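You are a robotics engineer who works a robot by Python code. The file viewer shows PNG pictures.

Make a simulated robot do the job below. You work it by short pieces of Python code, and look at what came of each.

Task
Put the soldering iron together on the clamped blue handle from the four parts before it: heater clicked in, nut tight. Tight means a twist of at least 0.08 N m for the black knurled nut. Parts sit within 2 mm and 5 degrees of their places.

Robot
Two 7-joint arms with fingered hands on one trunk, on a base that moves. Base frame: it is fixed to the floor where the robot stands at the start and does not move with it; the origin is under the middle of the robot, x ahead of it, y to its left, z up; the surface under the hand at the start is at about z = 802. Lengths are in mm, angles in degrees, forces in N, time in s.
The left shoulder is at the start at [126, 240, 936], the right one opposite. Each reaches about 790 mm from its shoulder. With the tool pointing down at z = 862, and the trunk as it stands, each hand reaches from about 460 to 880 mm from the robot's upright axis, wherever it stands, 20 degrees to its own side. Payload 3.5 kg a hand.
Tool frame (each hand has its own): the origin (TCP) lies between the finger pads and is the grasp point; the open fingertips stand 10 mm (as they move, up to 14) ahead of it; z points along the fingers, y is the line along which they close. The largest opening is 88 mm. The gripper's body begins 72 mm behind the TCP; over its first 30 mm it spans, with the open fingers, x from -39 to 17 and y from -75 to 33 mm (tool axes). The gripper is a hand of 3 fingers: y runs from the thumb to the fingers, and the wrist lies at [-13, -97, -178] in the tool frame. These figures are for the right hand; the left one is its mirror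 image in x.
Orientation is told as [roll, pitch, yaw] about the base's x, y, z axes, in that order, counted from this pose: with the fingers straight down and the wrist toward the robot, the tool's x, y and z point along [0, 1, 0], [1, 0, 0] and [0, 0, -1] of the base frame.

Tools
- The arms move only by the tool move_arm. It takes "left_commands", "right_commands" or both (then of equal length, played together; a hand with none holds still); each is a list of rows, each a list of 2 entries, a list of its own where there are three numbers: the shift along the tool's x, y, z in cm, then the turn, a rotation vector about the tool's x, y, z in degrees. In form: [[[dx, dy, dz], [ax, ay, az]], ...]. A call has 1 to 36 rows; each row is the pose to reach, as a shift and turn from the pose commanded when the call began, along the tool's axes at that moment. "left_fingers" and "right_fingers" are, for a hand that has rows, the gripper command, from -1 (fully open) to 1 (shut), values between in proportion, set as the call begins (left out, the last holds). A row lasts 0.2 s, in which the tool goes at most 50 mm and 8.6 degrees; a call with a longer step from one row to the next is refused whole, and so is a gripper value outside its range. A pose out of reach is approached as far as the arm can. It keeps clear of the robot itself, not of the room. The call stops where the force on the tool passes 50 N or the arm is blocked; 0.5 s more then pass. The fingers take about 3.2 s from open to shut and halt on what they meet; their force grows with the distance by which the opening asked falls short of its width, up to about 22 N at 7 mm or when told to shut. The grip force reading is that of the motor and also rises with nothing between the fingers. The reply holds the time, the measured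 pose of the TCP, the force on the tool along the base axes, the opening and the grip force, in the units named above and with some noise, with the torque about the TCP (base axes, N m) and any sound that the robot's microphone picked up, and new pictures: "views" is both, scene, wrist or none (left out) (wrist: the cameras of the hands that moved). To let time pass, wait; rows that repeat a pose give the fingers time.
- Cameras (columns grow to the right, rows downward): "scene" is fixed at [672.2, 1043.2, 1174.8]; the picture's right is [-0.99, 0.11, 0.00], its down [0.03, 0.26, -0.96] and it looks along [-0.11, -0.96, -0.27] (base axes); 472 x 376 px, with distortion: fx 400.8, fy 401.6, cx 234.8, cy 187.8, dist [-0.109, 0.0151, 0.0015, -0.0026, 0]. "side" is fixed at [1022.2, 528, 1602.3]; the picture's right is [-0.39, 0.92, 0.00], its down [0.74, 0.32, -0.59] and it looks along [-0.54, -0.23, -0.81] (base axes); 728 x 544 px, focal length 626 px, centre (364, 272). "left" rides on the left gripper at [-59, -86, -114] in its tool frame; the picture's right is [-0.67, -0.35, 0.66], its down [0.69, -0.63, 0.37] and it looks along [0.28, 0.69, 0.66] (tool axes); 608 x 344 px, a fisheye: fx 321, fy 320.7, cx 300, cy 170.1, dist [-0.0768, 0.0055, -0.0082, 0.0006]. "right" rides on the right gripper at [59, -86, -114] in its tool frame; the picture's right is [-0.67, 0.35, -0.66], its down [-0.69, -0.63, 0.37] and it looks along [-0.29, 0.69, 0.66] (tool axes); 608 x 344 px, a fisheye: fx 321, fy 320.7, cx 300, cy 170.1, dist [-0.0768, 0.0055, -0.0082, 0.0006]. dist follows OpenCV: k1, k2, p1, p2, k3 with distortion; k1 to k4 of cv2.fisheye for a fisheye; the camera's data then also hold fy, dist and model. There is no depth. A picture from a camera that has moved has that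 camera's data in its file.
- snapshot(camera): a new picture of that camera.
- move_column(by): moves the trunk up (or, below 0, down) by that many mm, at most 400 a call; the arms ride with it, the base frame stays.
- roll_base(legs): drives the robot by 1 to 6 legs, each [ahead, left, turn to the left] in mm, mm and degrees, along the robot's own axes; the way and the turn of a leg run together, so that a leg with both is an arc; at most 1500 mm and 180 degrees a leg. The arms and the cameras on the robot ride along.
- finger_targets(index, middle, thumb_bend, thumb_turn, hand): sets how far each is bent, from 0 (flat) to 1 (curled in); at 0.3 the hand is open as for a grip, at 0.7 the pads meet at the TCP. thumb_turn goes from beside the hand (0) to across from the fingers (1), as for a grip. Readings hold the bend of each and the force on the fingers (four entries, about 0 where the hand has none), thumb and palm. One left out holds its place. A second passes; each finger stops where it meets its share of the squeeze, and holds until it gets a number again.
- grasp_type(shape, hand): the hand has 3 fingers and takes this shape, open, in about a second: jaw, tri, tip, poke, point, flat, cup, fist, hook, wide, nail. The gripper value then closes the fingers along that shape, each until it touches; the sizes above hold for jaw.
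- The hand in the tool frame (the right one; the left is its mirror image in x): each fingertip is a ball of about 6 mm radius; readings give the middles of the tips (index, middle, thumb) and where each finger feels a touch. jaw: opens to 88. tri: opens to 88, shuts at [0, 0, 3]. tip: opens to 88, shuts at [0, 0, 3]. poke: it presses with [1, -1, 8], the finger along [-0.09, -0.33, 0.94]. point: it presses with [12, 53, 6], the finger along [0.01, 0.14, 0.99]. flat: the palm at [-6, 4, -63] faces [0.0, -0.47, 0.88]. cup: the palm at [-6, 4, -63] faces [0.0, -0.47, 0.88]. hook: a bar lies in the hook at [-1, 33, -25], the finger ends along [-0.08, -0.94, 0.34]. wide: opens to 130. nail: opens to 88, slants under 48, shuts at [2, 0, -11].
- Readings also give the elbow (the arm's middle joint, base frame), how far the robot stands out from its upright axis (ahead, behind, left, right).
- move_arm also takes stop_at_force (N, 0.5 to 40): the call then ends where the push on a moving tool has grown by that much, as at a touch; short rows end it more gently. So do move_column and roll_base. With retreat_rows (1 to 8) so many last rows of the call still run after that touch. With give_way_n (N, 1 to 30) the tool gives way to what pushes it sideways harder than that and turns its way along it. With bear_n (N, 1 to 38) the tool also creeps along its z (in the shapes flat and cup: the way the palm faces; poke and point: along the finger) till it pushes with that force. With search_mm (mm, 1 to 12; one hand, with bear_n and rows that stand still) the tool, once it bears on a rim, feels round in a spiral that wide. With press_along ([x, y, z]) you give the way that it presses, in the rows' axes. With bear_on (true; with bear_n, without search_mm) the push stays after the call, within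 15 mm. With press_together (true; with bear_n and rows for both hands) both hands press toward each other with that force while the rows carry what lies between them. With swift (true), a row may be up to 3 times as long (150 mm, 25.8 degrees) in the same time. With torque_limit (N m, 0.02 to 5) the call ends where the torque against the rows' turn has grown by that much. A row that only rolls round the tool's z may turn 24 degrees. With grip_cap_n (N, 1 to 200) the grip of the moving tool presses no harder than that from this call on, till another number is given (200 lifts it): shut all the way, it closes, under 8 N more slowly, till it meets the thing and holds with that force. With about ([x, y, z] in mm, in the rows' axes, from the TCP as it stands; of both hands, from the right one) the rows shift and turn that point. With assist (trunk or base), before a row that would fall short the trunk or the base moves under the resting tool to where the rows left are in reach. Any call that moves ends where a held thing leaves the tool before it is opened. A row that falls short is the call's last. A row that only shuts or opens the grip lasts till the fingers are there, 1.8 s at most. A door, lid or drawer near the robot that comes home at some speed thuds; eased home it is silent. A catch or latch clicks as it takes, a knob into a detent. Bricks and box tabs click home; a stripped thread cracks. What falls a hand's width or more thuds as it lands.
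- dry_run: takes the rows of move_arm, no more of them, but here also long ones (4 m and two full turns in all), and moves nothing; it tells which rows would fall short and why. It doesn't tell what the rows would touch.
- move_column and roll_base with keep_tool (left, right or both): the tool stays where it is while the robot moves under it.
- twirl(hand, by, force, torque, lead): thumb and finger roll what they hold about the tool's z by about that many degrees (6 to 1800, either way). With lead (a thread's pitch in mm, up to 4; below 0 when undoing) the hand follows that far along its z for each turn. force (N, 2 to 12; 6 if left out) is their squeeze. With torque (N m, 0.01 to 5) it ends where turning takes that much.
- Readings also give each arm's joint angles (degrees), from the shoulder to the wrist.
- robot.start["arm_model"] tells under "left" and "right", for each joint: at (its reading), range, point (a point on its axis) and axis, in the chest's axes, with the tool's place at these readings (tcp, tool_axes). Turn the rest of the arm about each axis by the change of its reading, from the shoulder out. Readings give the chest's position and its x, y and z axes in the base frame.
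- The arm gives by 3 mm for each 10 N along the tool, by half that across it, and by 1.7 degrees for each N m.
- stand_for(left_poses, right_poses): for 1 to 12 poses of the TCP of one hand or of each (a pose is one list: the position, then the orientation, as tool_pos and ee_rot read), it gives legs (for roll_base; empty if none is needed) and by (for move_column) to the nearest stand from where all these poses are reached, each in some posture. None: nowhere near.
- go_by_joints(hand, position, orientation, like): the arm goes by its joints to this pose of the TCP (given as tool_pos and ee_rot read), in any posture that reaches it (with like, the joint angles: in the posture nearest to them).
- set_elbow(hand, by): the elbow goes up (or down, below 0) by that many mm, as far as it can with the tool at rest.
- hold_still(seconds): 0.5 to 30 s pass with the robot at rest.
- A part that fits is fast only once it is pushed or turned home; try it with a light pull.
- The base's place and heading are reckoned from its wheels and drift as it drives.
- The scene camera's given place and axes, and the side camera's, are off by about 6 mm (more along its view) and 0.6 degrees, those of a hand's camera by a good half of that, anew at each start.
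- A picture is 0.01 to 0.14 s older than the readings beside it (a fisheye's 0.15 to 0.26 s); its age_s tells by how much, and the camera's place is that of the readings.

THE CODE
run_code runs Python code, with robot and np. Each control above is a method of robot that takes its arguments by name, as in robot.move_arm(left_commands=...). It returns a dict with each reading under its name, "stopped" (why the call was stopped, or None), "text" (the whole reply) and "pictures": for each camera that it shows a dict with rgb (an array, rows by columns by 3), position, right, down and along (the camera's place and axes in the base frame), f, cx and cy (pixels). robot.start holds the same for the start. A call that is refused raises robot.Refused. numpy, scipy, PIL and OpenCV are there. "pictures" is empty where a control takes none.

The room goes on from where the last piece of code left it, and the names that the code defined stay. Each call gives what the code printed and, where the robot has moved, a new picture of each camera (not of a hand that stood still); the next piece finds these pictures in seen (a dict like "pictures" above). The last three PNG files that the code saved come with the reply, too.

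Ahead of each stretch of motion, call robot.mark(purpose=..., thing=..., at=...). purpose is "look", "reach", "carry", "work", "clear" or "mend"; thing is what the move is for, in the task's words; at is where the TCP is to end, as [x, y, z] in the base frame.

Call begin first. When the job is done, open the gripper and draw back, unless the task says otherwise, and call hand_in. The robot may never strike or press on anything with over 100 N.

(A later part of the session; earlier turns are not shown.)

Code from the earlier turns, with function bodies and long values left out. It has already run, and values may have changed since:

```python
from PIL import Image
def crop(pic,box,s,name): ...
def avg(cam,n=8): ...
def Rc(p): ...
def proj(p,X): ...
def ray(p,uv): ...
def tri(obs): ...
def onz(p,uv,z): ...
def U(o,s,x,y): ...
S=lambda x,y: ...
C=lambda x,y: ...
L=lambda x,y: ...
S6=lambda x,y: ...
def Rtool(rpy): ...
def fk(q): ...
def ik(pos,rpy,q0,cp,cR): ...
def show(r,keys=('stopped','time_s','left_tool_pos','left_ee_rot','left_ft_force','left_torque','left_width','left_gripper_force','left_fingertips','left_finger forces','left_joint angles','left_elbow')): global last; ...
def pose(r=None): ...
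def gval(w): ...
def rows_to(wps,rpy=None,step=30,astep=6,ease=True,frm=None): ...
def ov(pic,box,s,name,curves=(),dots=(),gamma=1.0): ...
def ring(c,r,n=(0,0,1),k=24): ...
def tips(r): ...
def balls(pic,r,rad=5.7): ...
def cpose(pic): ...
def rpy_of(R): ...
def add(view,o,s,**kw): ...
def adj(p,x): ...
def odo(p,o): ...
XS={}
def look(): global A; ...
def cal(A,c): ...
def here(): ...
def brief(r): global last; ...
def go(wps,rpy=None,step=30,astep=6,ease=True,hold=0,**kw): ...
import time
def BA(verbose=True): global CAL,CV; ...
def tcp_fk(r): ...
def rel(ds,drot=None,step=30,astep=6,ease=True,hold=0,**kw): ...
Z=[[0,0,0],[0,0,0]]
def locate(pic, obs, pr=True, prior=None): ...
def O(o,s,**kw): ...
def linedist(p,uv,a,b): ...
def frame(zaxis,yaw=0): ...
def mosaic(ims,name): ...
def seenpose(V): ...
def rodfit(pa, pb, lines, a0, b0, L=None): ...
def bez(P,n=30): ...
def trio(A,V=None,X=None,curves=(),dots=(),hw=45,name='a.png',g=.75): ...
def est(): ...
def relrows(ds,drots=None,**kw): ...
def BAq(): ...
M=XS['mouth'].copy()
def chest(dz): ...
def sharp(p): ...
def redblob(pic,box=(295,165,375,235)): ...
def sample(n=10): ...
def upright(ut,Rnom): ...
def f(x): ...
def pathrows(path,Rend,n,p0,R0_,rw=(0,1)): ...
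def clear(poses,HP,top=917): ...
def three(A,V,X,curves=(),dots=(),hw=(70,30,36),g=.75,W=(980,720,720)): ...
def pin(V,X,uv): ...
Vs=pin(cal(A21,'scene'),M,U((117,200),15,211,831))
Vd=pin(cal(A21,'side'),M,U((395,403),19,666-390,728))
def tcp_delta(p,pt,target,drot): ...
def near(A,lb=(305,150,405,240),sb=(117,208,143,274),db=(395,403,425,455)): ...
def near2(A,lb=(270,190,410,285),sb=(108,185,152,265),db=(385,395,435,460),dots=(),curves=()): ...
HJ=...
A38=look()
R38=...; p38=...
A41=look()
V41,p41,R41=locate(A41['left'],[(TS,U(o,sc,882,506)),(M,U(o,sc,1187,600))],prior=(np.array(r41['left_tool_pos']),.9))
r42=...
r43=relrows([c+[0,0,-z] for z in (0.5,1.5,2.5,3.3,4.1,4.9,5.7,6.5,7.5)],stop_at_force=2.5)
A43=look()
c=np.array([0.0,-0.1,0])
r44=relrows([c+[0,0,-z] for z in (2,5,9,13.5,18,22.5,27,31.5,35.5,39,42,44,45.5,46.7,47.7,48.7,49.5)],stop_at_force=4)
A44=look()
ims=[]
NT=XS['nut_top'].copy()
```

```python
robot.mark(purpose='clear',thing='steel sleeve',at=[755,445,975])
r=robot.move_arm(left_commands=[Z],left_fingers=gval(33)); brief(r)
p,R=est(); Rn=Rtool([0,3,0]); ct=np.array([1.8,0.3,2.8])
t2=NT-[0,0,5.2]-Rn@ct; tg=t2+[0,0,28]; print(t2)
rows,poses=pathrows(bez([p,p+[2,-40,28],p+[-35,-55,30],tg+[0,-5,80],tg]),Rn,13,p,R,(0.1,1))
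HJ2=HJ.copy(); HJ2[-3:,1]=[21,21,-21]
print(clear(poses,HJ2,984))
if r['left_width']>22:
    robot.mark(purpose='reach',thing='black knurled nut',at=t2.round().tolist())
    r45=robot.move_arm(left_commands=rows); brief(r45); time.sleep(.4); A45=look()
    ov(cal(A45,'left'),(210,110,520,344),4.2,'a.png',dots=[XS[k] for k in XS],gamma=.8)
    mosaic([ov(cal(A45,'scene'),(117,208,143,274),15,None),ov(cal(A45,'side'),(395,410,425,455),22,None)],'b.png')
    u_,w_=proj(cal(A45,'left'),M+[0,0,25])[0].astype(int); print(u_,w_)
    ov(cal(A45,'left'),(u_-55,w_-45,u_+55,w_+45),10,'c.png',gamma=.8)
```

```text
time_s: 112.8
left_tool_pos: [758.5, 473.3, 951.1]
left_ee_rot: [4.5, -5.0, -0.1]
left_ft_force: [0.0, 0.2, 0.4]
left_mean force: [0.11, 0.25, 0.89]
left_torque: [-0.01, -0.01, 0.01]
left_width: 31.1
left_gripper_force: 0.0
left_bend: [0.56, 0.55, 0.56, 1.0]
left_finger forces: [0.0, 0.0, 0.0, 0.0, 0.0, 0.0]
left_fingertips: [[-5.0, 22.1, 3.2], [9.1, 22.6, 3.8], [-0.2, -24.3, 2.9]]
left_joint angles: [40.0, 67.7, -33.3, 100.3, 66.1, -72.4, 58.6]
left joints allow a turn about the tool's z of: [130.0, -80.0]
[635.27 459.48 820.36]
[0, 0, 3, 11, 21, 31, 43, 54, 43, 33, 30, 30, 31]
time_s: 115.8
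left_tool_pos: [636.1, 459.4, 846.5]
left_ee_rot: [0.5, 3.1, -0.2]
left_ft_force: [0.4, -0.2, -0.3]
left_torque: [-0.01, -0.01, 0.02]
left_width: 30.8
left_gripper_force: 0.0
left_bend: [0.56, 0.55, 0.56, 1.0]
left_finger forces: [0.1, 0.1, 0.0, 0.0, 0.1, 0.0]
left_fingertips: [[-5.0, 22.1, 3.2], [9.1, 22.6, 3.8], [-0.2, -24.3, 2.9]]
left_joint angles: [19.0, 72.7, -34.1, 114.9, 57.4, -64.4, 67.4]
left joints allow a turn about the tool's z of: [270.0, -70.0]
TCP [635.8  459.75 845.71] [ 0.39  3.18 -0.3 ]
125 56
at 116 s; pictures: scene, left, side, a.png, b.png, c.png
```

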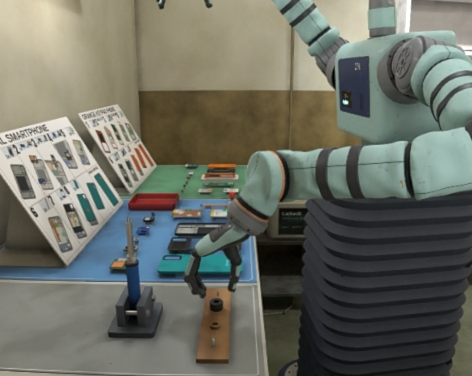

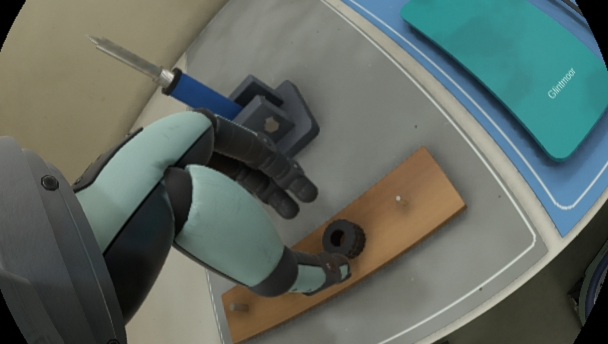

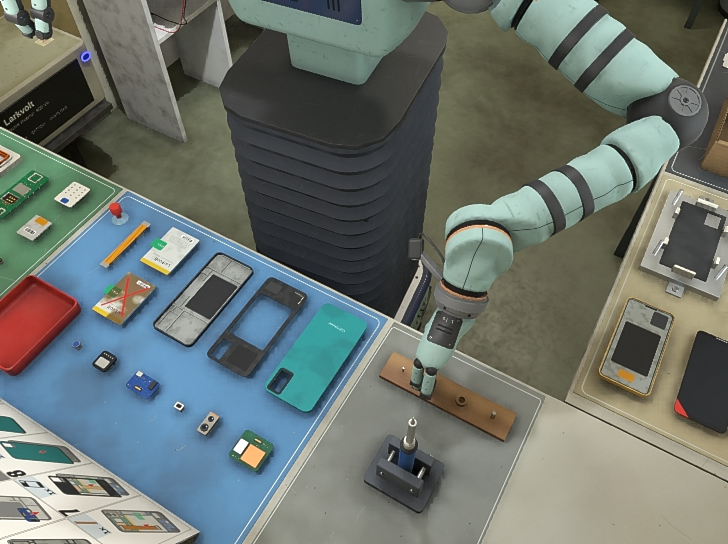

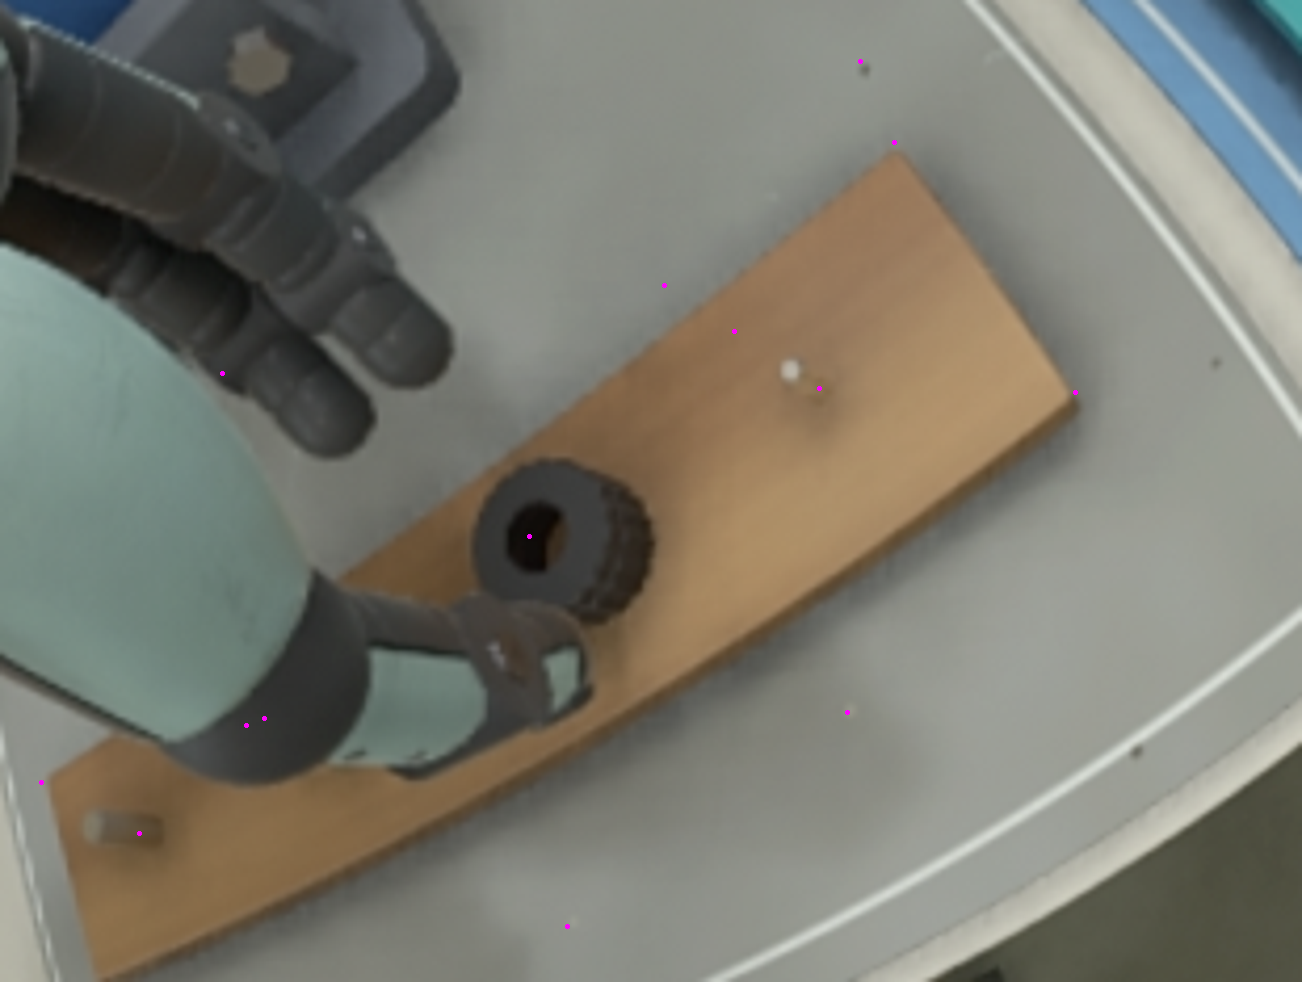

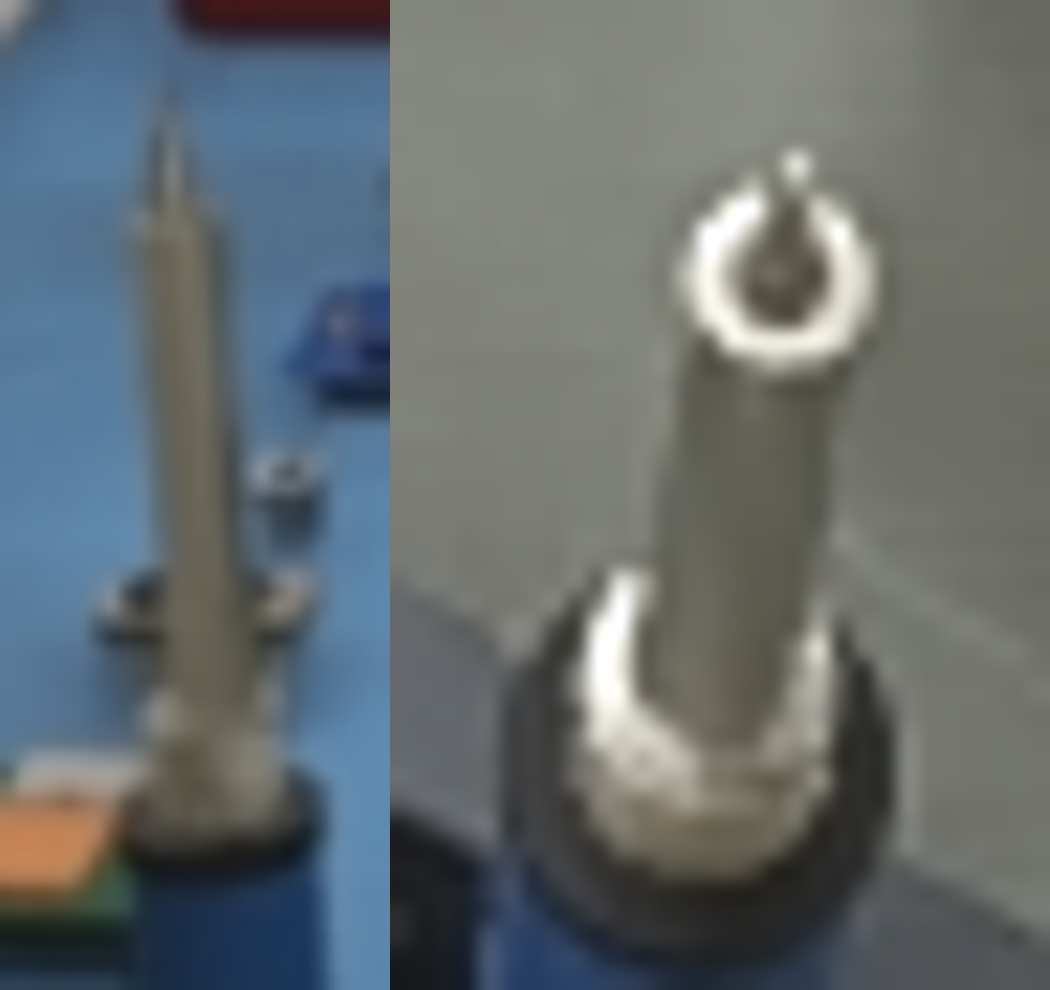

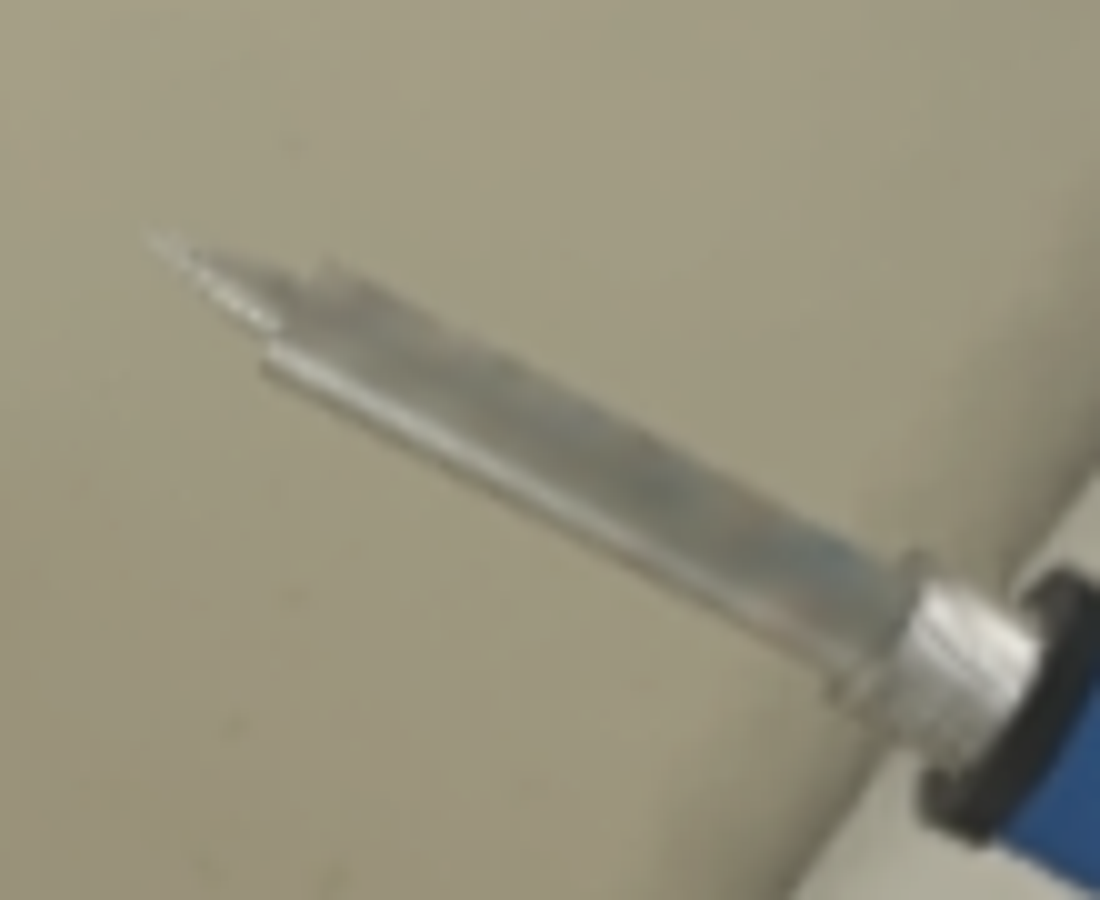

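```python
ST,e=tri([(Vs,U((117,208),15,176,216)),(Vd,U((395,410),22,778-390,275))]); print('sleeve top',ST-M,e)
V45,p45,R45=locate(A45['left'],O((210,110),4.2,nut_top=(537,537),b1=(1077,399),b2=(897,148),d1=(863,68),d3=(852,711),d5=(573,922),b3=(48,778)),prior=(np.array(r45['left_tool_pos']),.9))
d=t2-(0.65*p45+0.35*tg); print(d)
r46=rel([d*[1,1,.4],d],drot=[-.25,0,0],step=12); time.sleep(.4); A46=look()
ov(cal(A46,'left'),(190,100,500,334),4.2,'a.png',dots=[XS[k] for k in XS],gamma=.7)
ov(cal(A46,'scene'),(185,275,250,325),15,'b.png',gamma=.6)
```

```text
sleeve top [-0.74 -0.28 52.39] [array([ 0.1, -0.1]), array([-0. ,  0.2])]
seen TCP [635.37 459.65 847.79] [ 0.37  3.2  -0.16] res [-0.1  0.1 -0.1 -0.6  0.2 -0.   0.4 -0.3 -0.4  0.2 -0.   0.3  0.1  0.6 -0.3  0.1  0.5]
[ -0.06  -0.11 -27.63]
time_s: 116.8
left_tool_pos: [636.7, 459.2, 820.1]
left_ee_rot: [-0.2, 2.8, -0.4]
left_ft_force: [0.6, 0.7, 3.2]
left_torque: [0.03, -0.06, 0.01]
left_width: 31.4
left_gripper_force: 0.0
left_bend: [0.56, 0.55, 0.56, 1.0]
left_finger forces: [0.0, 3.4, 0.0, 0.0, 0.0, 0.0]
left_fingertips: [[-5.0, 22.1, 3.2], [9.1, 22.6, 3.8], [-0.2, -24.3, 2.9]]
left_touch: [-, [7.3, 20.9, 9.5], -]
left_joint angles: [17.5, 69.6, -35.1, 111.6, 53.1, -60.9, 65.6]
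left joints allow a turn about the tool's z of: [270.0, -160.0]
TCP [635.89 459.58 820.25] [-0.23  2.84 -0.34]
at 117 s; pictures: scene, left, side, a.png, b.png
```

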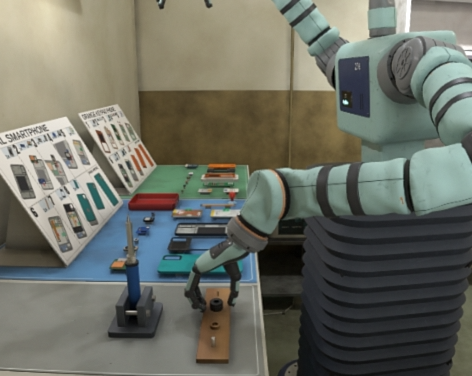

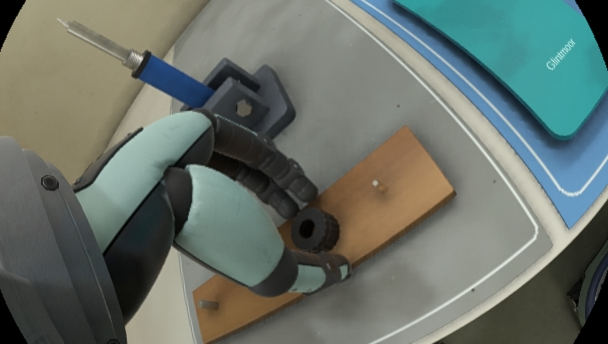

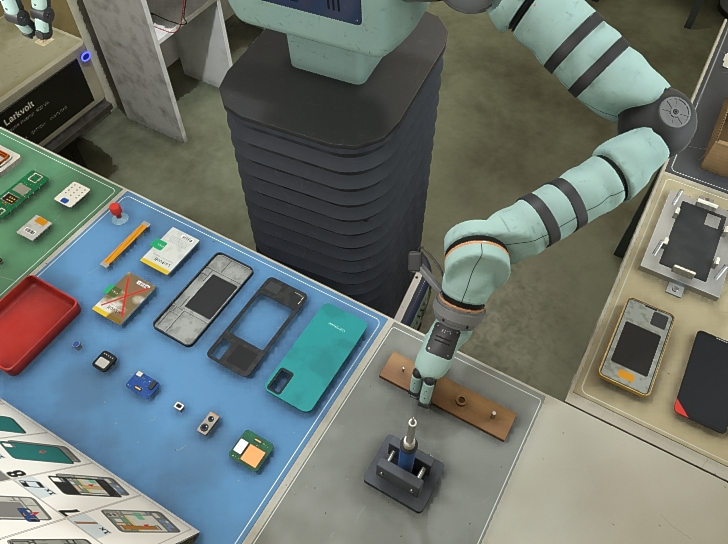

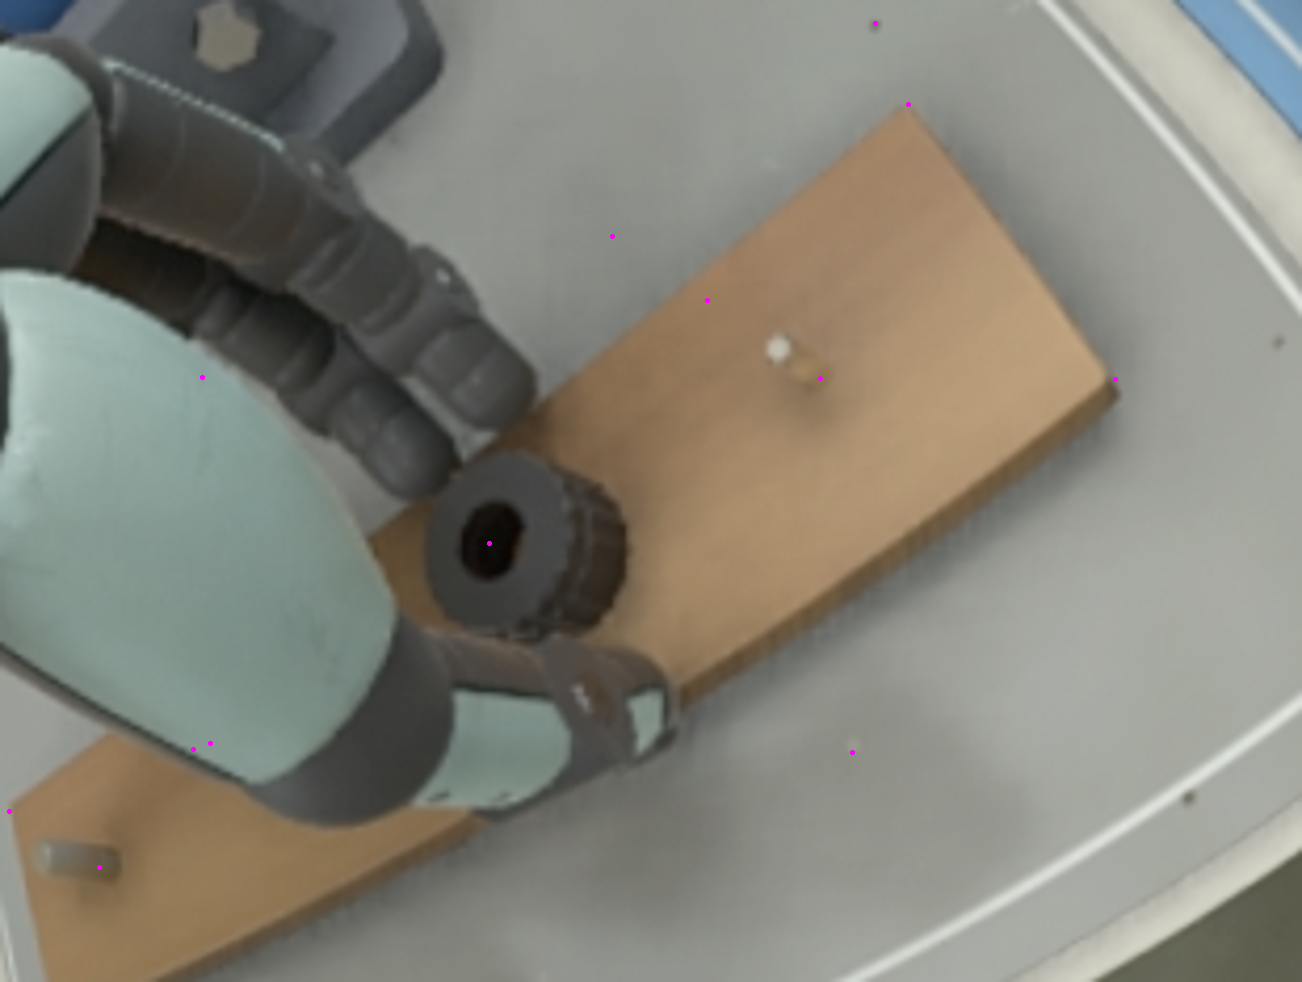

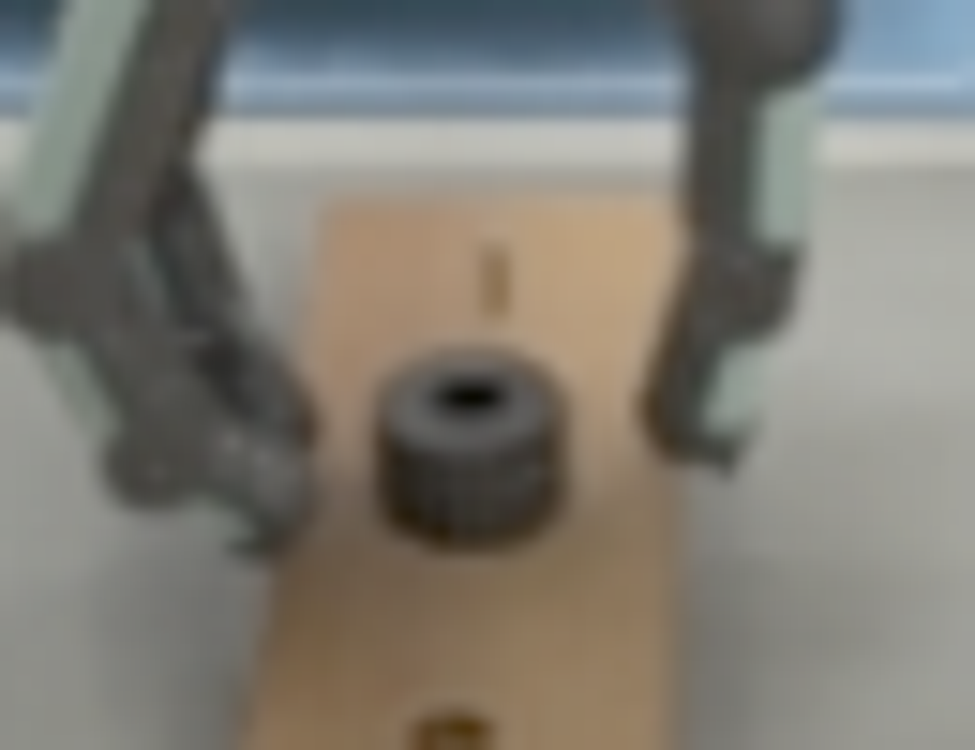

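```python
import inspect
A=look()
Image.fromarray(A['left']['rgb']).resize((1216,688),Image.BICUBIC).save('c.png')
print(proj(cal(A,'scene'),NT),proj(cal(A,'side'),NT),proj(cal(A,'left'),NT))
u=proj(cal(A,'scene'),NT)[0].astype(int); d=proj(cal(A,'side'),NT)[0].astype(int)
near2(A,lb=(240,170,420,290),sb=(u[0]-25,u[1]-40,u[0]+25,u[1]+25),db=(d[0]-25,d[1]-35,d[0]+25,d[1]+30),curves=[ring(NT,10.8),ring(NT,4.9)])
print(last['text'])
```

```text
TCP [635.89 459.58 820.25] [-0.23  2.84 -0.34]
[[215.75 300.81]] [[428.09 380.04]] [[305.96 228.79]]
time_s: 116.8
left_tool_pos: [636.7, 459.2, 820.1]
left_ee_rot: [-0.2, 2.8, -0.4]
left_ft_force: [0.6, 0.7, 3.2]
left_torque: [0.03, -0.06, 0.01]
left_width: 31.4
left_gripper_force: 0.0
left_shape: jaw
left_bend: [0.56, 0.55, 0.56, 1.0]
left_finger forces: [0.0, 3.4, 0.0, 0.0, 0.0, 0.0]
left_fingertips: [[-5.0, 22.1, 3.2], [9.1, 22.6, 3.8], [-0.2, -24.3, 2.9]]
left_touch: [-, [7.3, 20.9, 9.5], -]
left_joint angles: [17.5, 69.6, -35.1, 111.6, 53.1, -60.9, 65.6]
left_elbow: [312.9, 619.8, 1078.5]
right_tool_pos: [677.1, 127.8, 1325.1]
right_ee_rot: [0.1, 0.0, -0.2]
right_ft_force: [-0.3, -0.6, 0.1]
right_torque: [0.0, -0.01, 0.03]
right_width: 87.9
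right_gripper_force: 0.0
right_shape: jaw
right_bend: [0.3, 0.3, 0.3, 0.97]
right_finger forces: [0.0, 0.0, 0.0, 0.1, 0.0, 0.0]
right_fingertips: [[5.4, 49.3, 2.2], [-8.1, 49.6, 3.7], [0.5, -49.8, 1.3]]
right_joint angles: [143.7, 40.2, -95.1, 79.5, -102.6, 95.9, -141.5]
right_elbow: [443.2, -140.1, 1456.0]
left joints allow a turn about the tool's z of: [270.0, -160.0]
trunk travel left (down, up): [-270.0, 185.0]
robot x, y, heading: [196.1, 111.6, -0.1]
stands out: [543.0, 261.0, 587.0, 315.0]
chest position: [197.5, 113.2, 1193.6]
chest axes: [[0.9956, -0.0001, -0.0935], [0.0, 1.0, -0.0014], [0.0935, 0.0014, 0.9956]]
at 117 s; pictures: c.png, a.png, b.png
```

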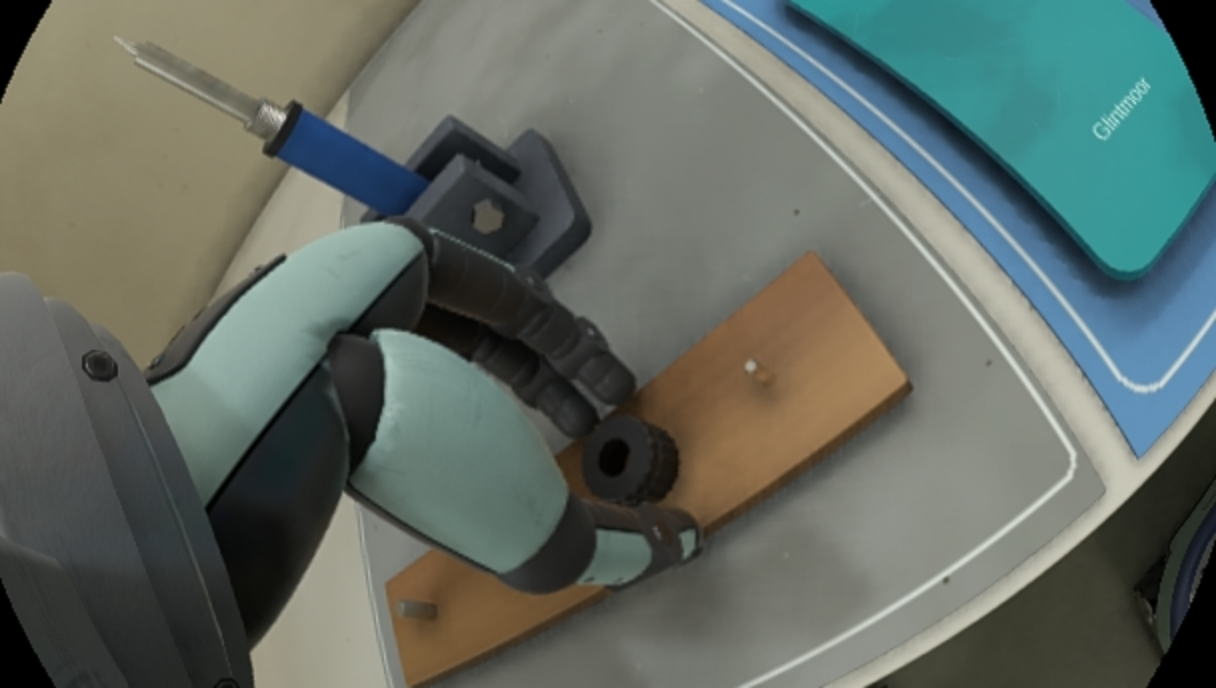

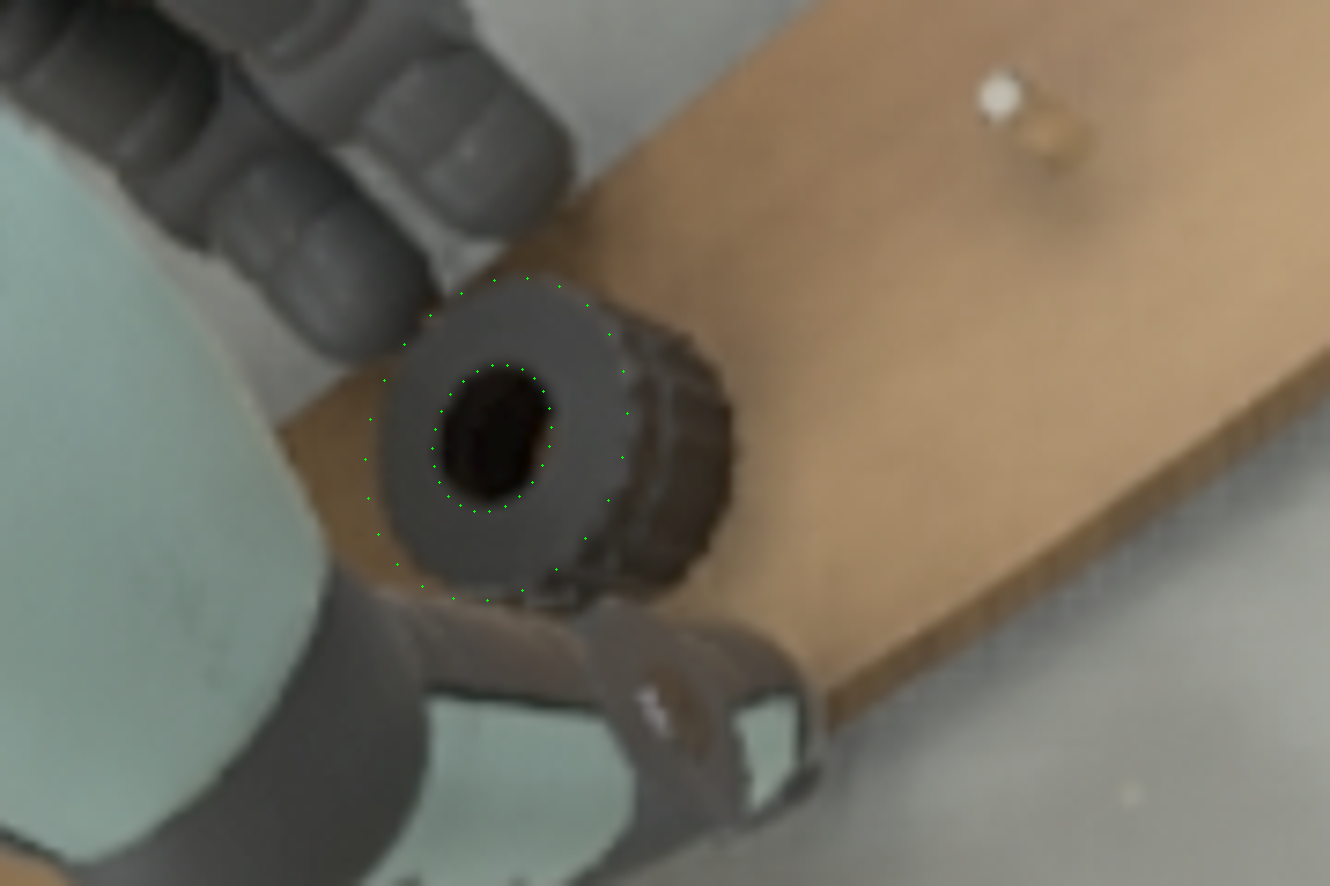

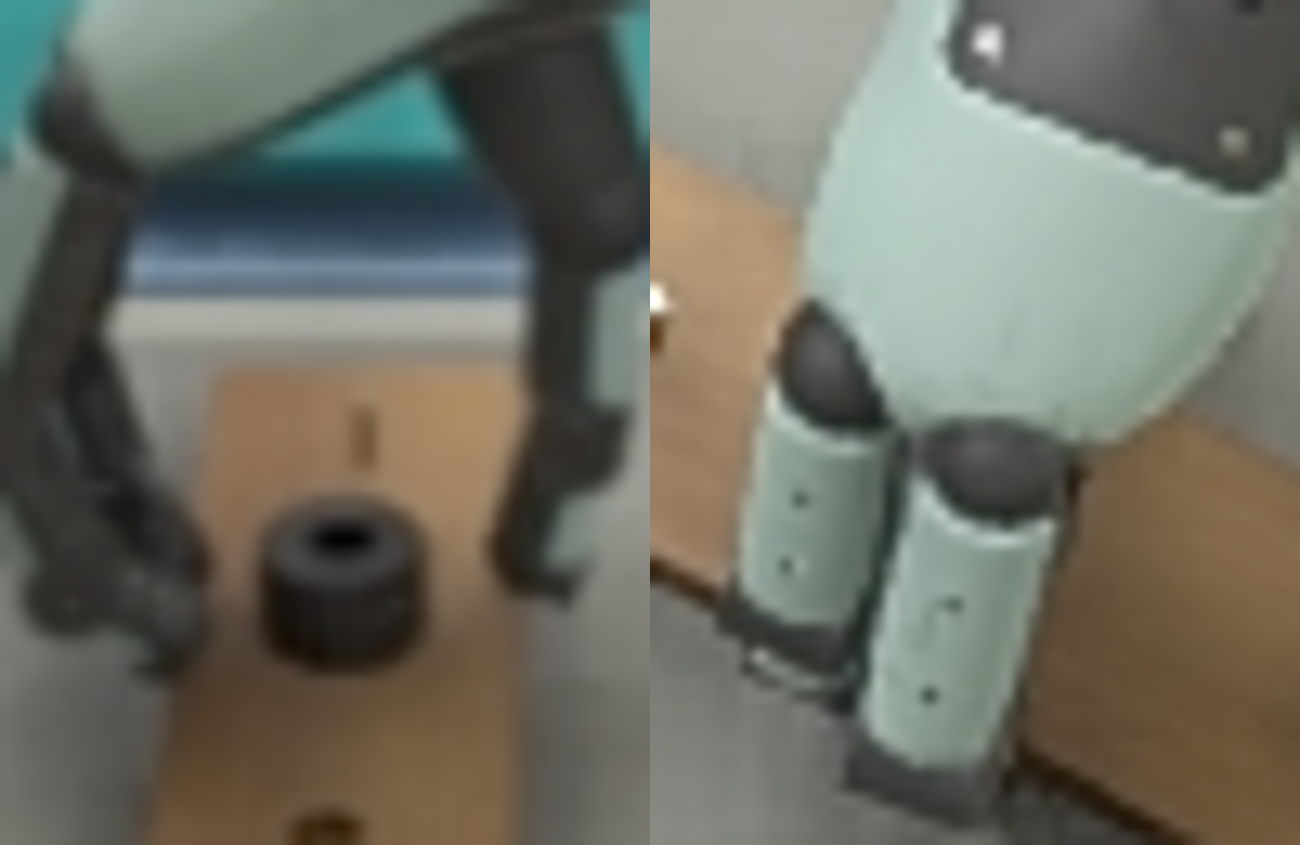

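```python
robot.mark(purpose='reach',thing='black knurled nut',at=[636.0,459.4,821.6])
r=relrows([[0,0,1.4]]*2,left_fingers=1,grip_cap_n=7)
A=look()
near2(A,lb=(240,170,420,290),sb=(u[0]-25,u[1]-40,u[0]+25,u[1]+25),db=(d[0]-25,d[1]-35,d[0]+25,d[1]+30),curves=[ring(NT,10.8),ring(NT,4.9)])
```

```text
time_s: 118.4
left_tool_pos: [636.1, 460.0, 820.7]
left_ee_rot: [-0.1, 2.9, -0.3]
left_ft_force: [-0.9, 0.3, -0.8]
left_torque: [0.0, 0.02, -0.02]
left_width: 21.5
left_gripper_force: 4.4
left_bend: [0.6, 0.61, 0.62, 1.0]
left_finger forces: [0.1, 1.3, 0.1, 0.0, 1.5, 0.1]
left_fingertips: [[-5.8, 18.0, 2.3], [9.9, 15.8, 3.0], [-0.5, -12.3, 2.0]]
left_touch: [-, [6.5, 13.6, 2.7], [0.2, -8.1, 2.1]]
left_joint angles: [17.7, 69.6, -35.1, 111.6, 53.4, -61.1, 65.6]
left joints allow a turn about the tool's z of: [270.0, -160.0]
TCP [636.85 459.04 820.55] [-0.19  2.87 -0.34]
at 118 s; pictures: scene, left, side, a.png, b.png
```

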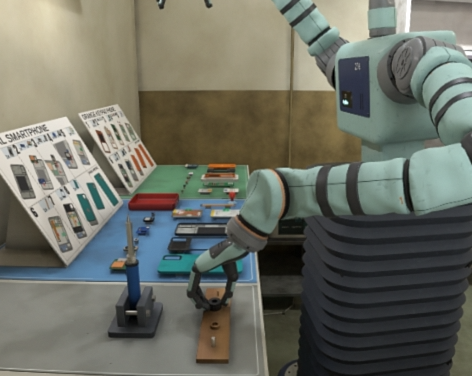

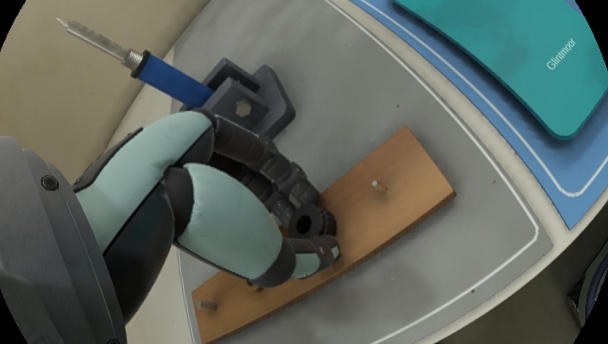

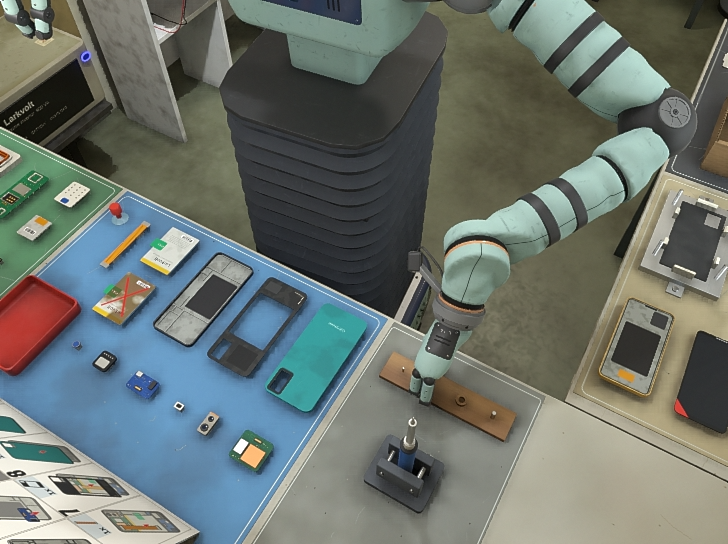

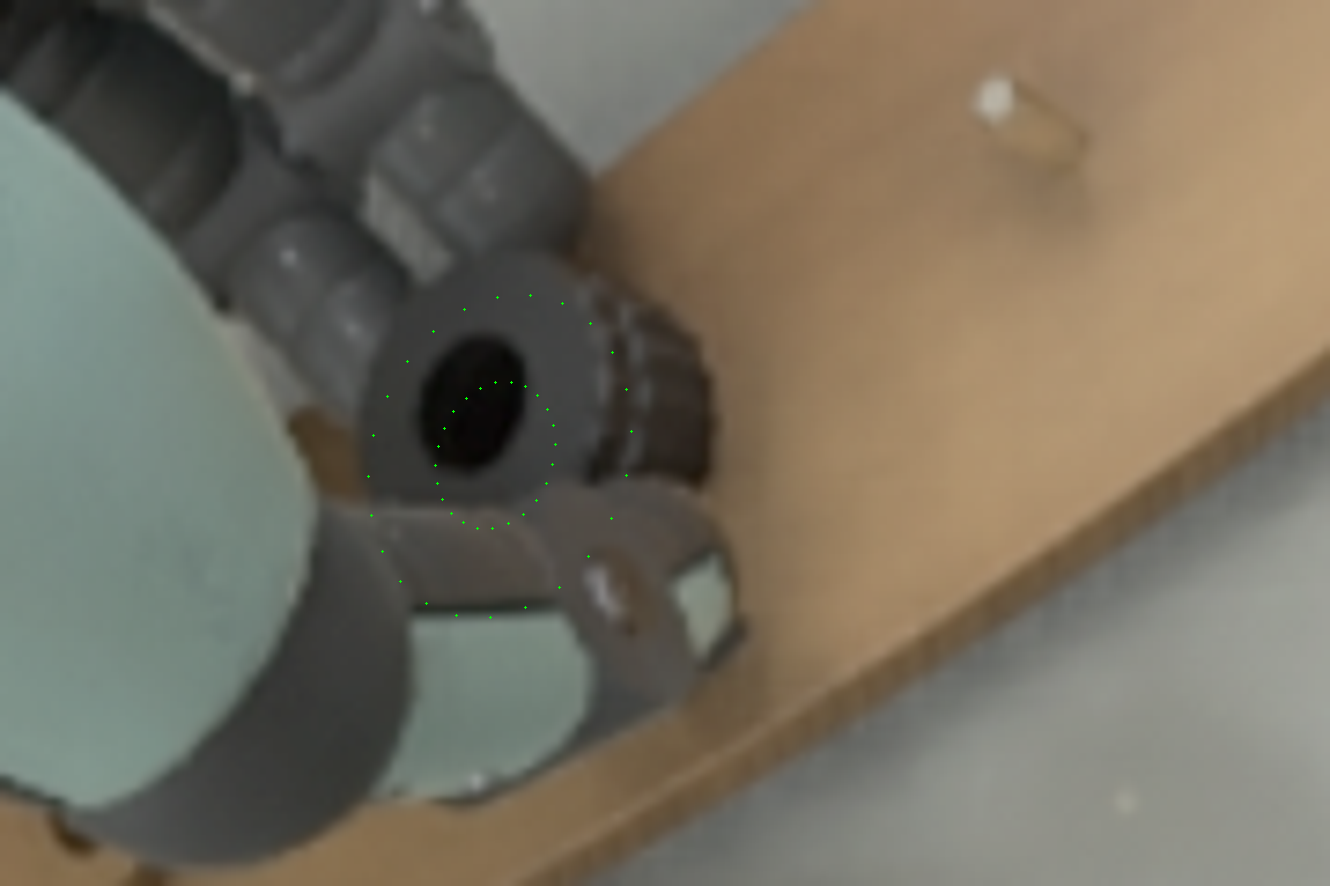

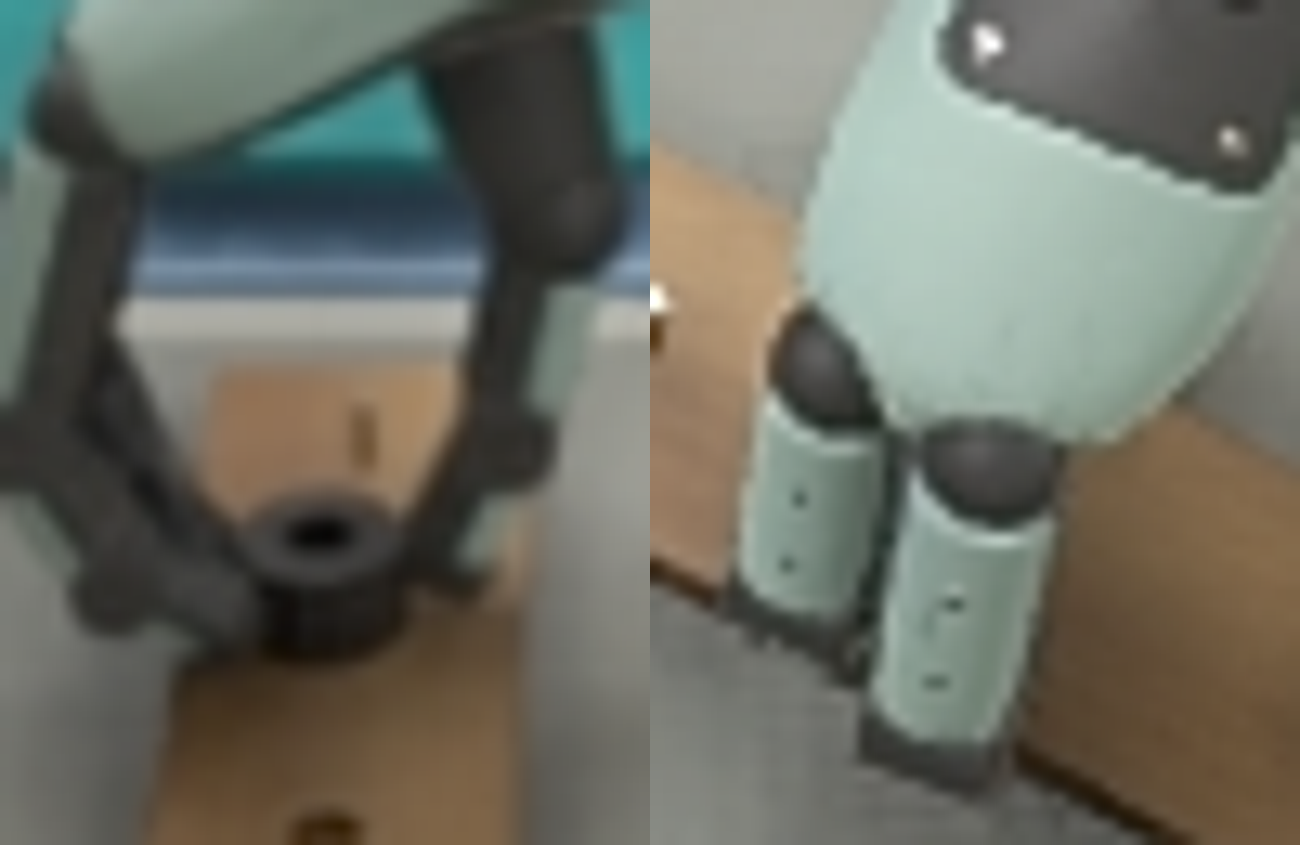

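```python
r=robot.hold_still(seconds=0.6); brief(r)
```

```text
time_s: 119.0
left_tool_pos: [636.2, 460.0, 820.7]
left_ee_rot: [-0.2, 2.7, -0.3]
left_ft_force: [-0.9, -0.5, -0.1]
left_mean force: [-0.09, -0.23, 0.04]
left_torque: [0.02, -0.04, 0.02]
left_width: 21.1
left_gripper_force: 4.9
left_bend: [0.6, 0.61, 0.62, 1.0]
left_finger forces: [0.6, 1.9, 0.0, 0.1, 2.6, 0.0]
left_fingertips: [[-4.3, 16.6, 3.2], [9.9, 15.8, 3.0], [0.1, -12.2, 1.5]]
left_touch: [[-3.5, 11.6, 2.3], [6.7, 12.9, 2.9], [0.4, -8.0, 1.9]]
left_joint angles: [17.7, 69.6, -35.1, 111.6, 53.4, -61.1, 65.6]
at 119 s; pictures: scene, side
```

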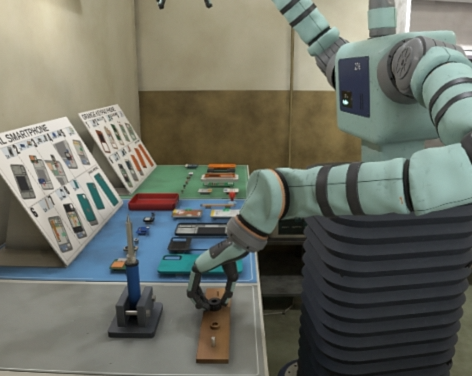

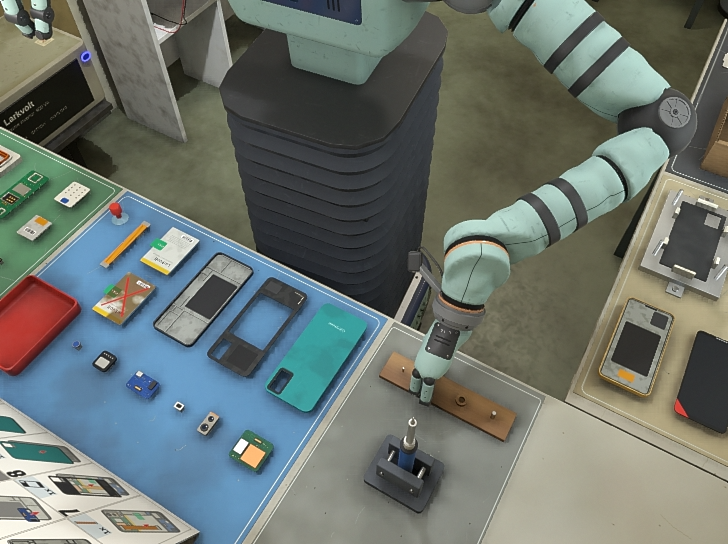

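```python
r=robot.hold_still(seconds=0.8); brief(r)
A=look()
near2(A,lb=(240,170,420,290),sb=(u[0]-25,u[1]-40,u[0]+25,u[1]+25),db=(d[0]-25,d[1]-35,d[0]+25,d[1]+30))
```

```text
time_s: 119.8
left_tool_pos: [636.2, 460.0, 820.7]
left_ee_rot: [-0.2, 2.7, -0.3]
left_ft_force: [0.2, -0.1, 0.7]
left_mean force: [0.27, 0.05, 0.21]
left_torque: [0.02, 0.01, 0.02]
left_width: 20.4
left_gripper_force: 5.0
left_bend: [0.61, 0.61, 0.62, 1.0]
left_finger forces: [0.9, 1.8, 0.0, 0.0, 2.8, 0.0]
left_fingertips: [[-4.3, 16.6, 3.2], [9.9, 15.8, 3.0], [0.1, -13.4, 1.8]]
left_touch: [[-4.4, 11.6, 2.5], [7.0, 12.1, 2.8], [0.4, -8.4, 1.7]]
left_joint angles: [17.7, 69.6, -35.1, 111.6, 53.4, -61.1, 65.6]
TCP [636.87 459.05 820.57] [-0.19  2.85 -0.34]
at 120 s; pictures: scene, side, a.png, b.png
```

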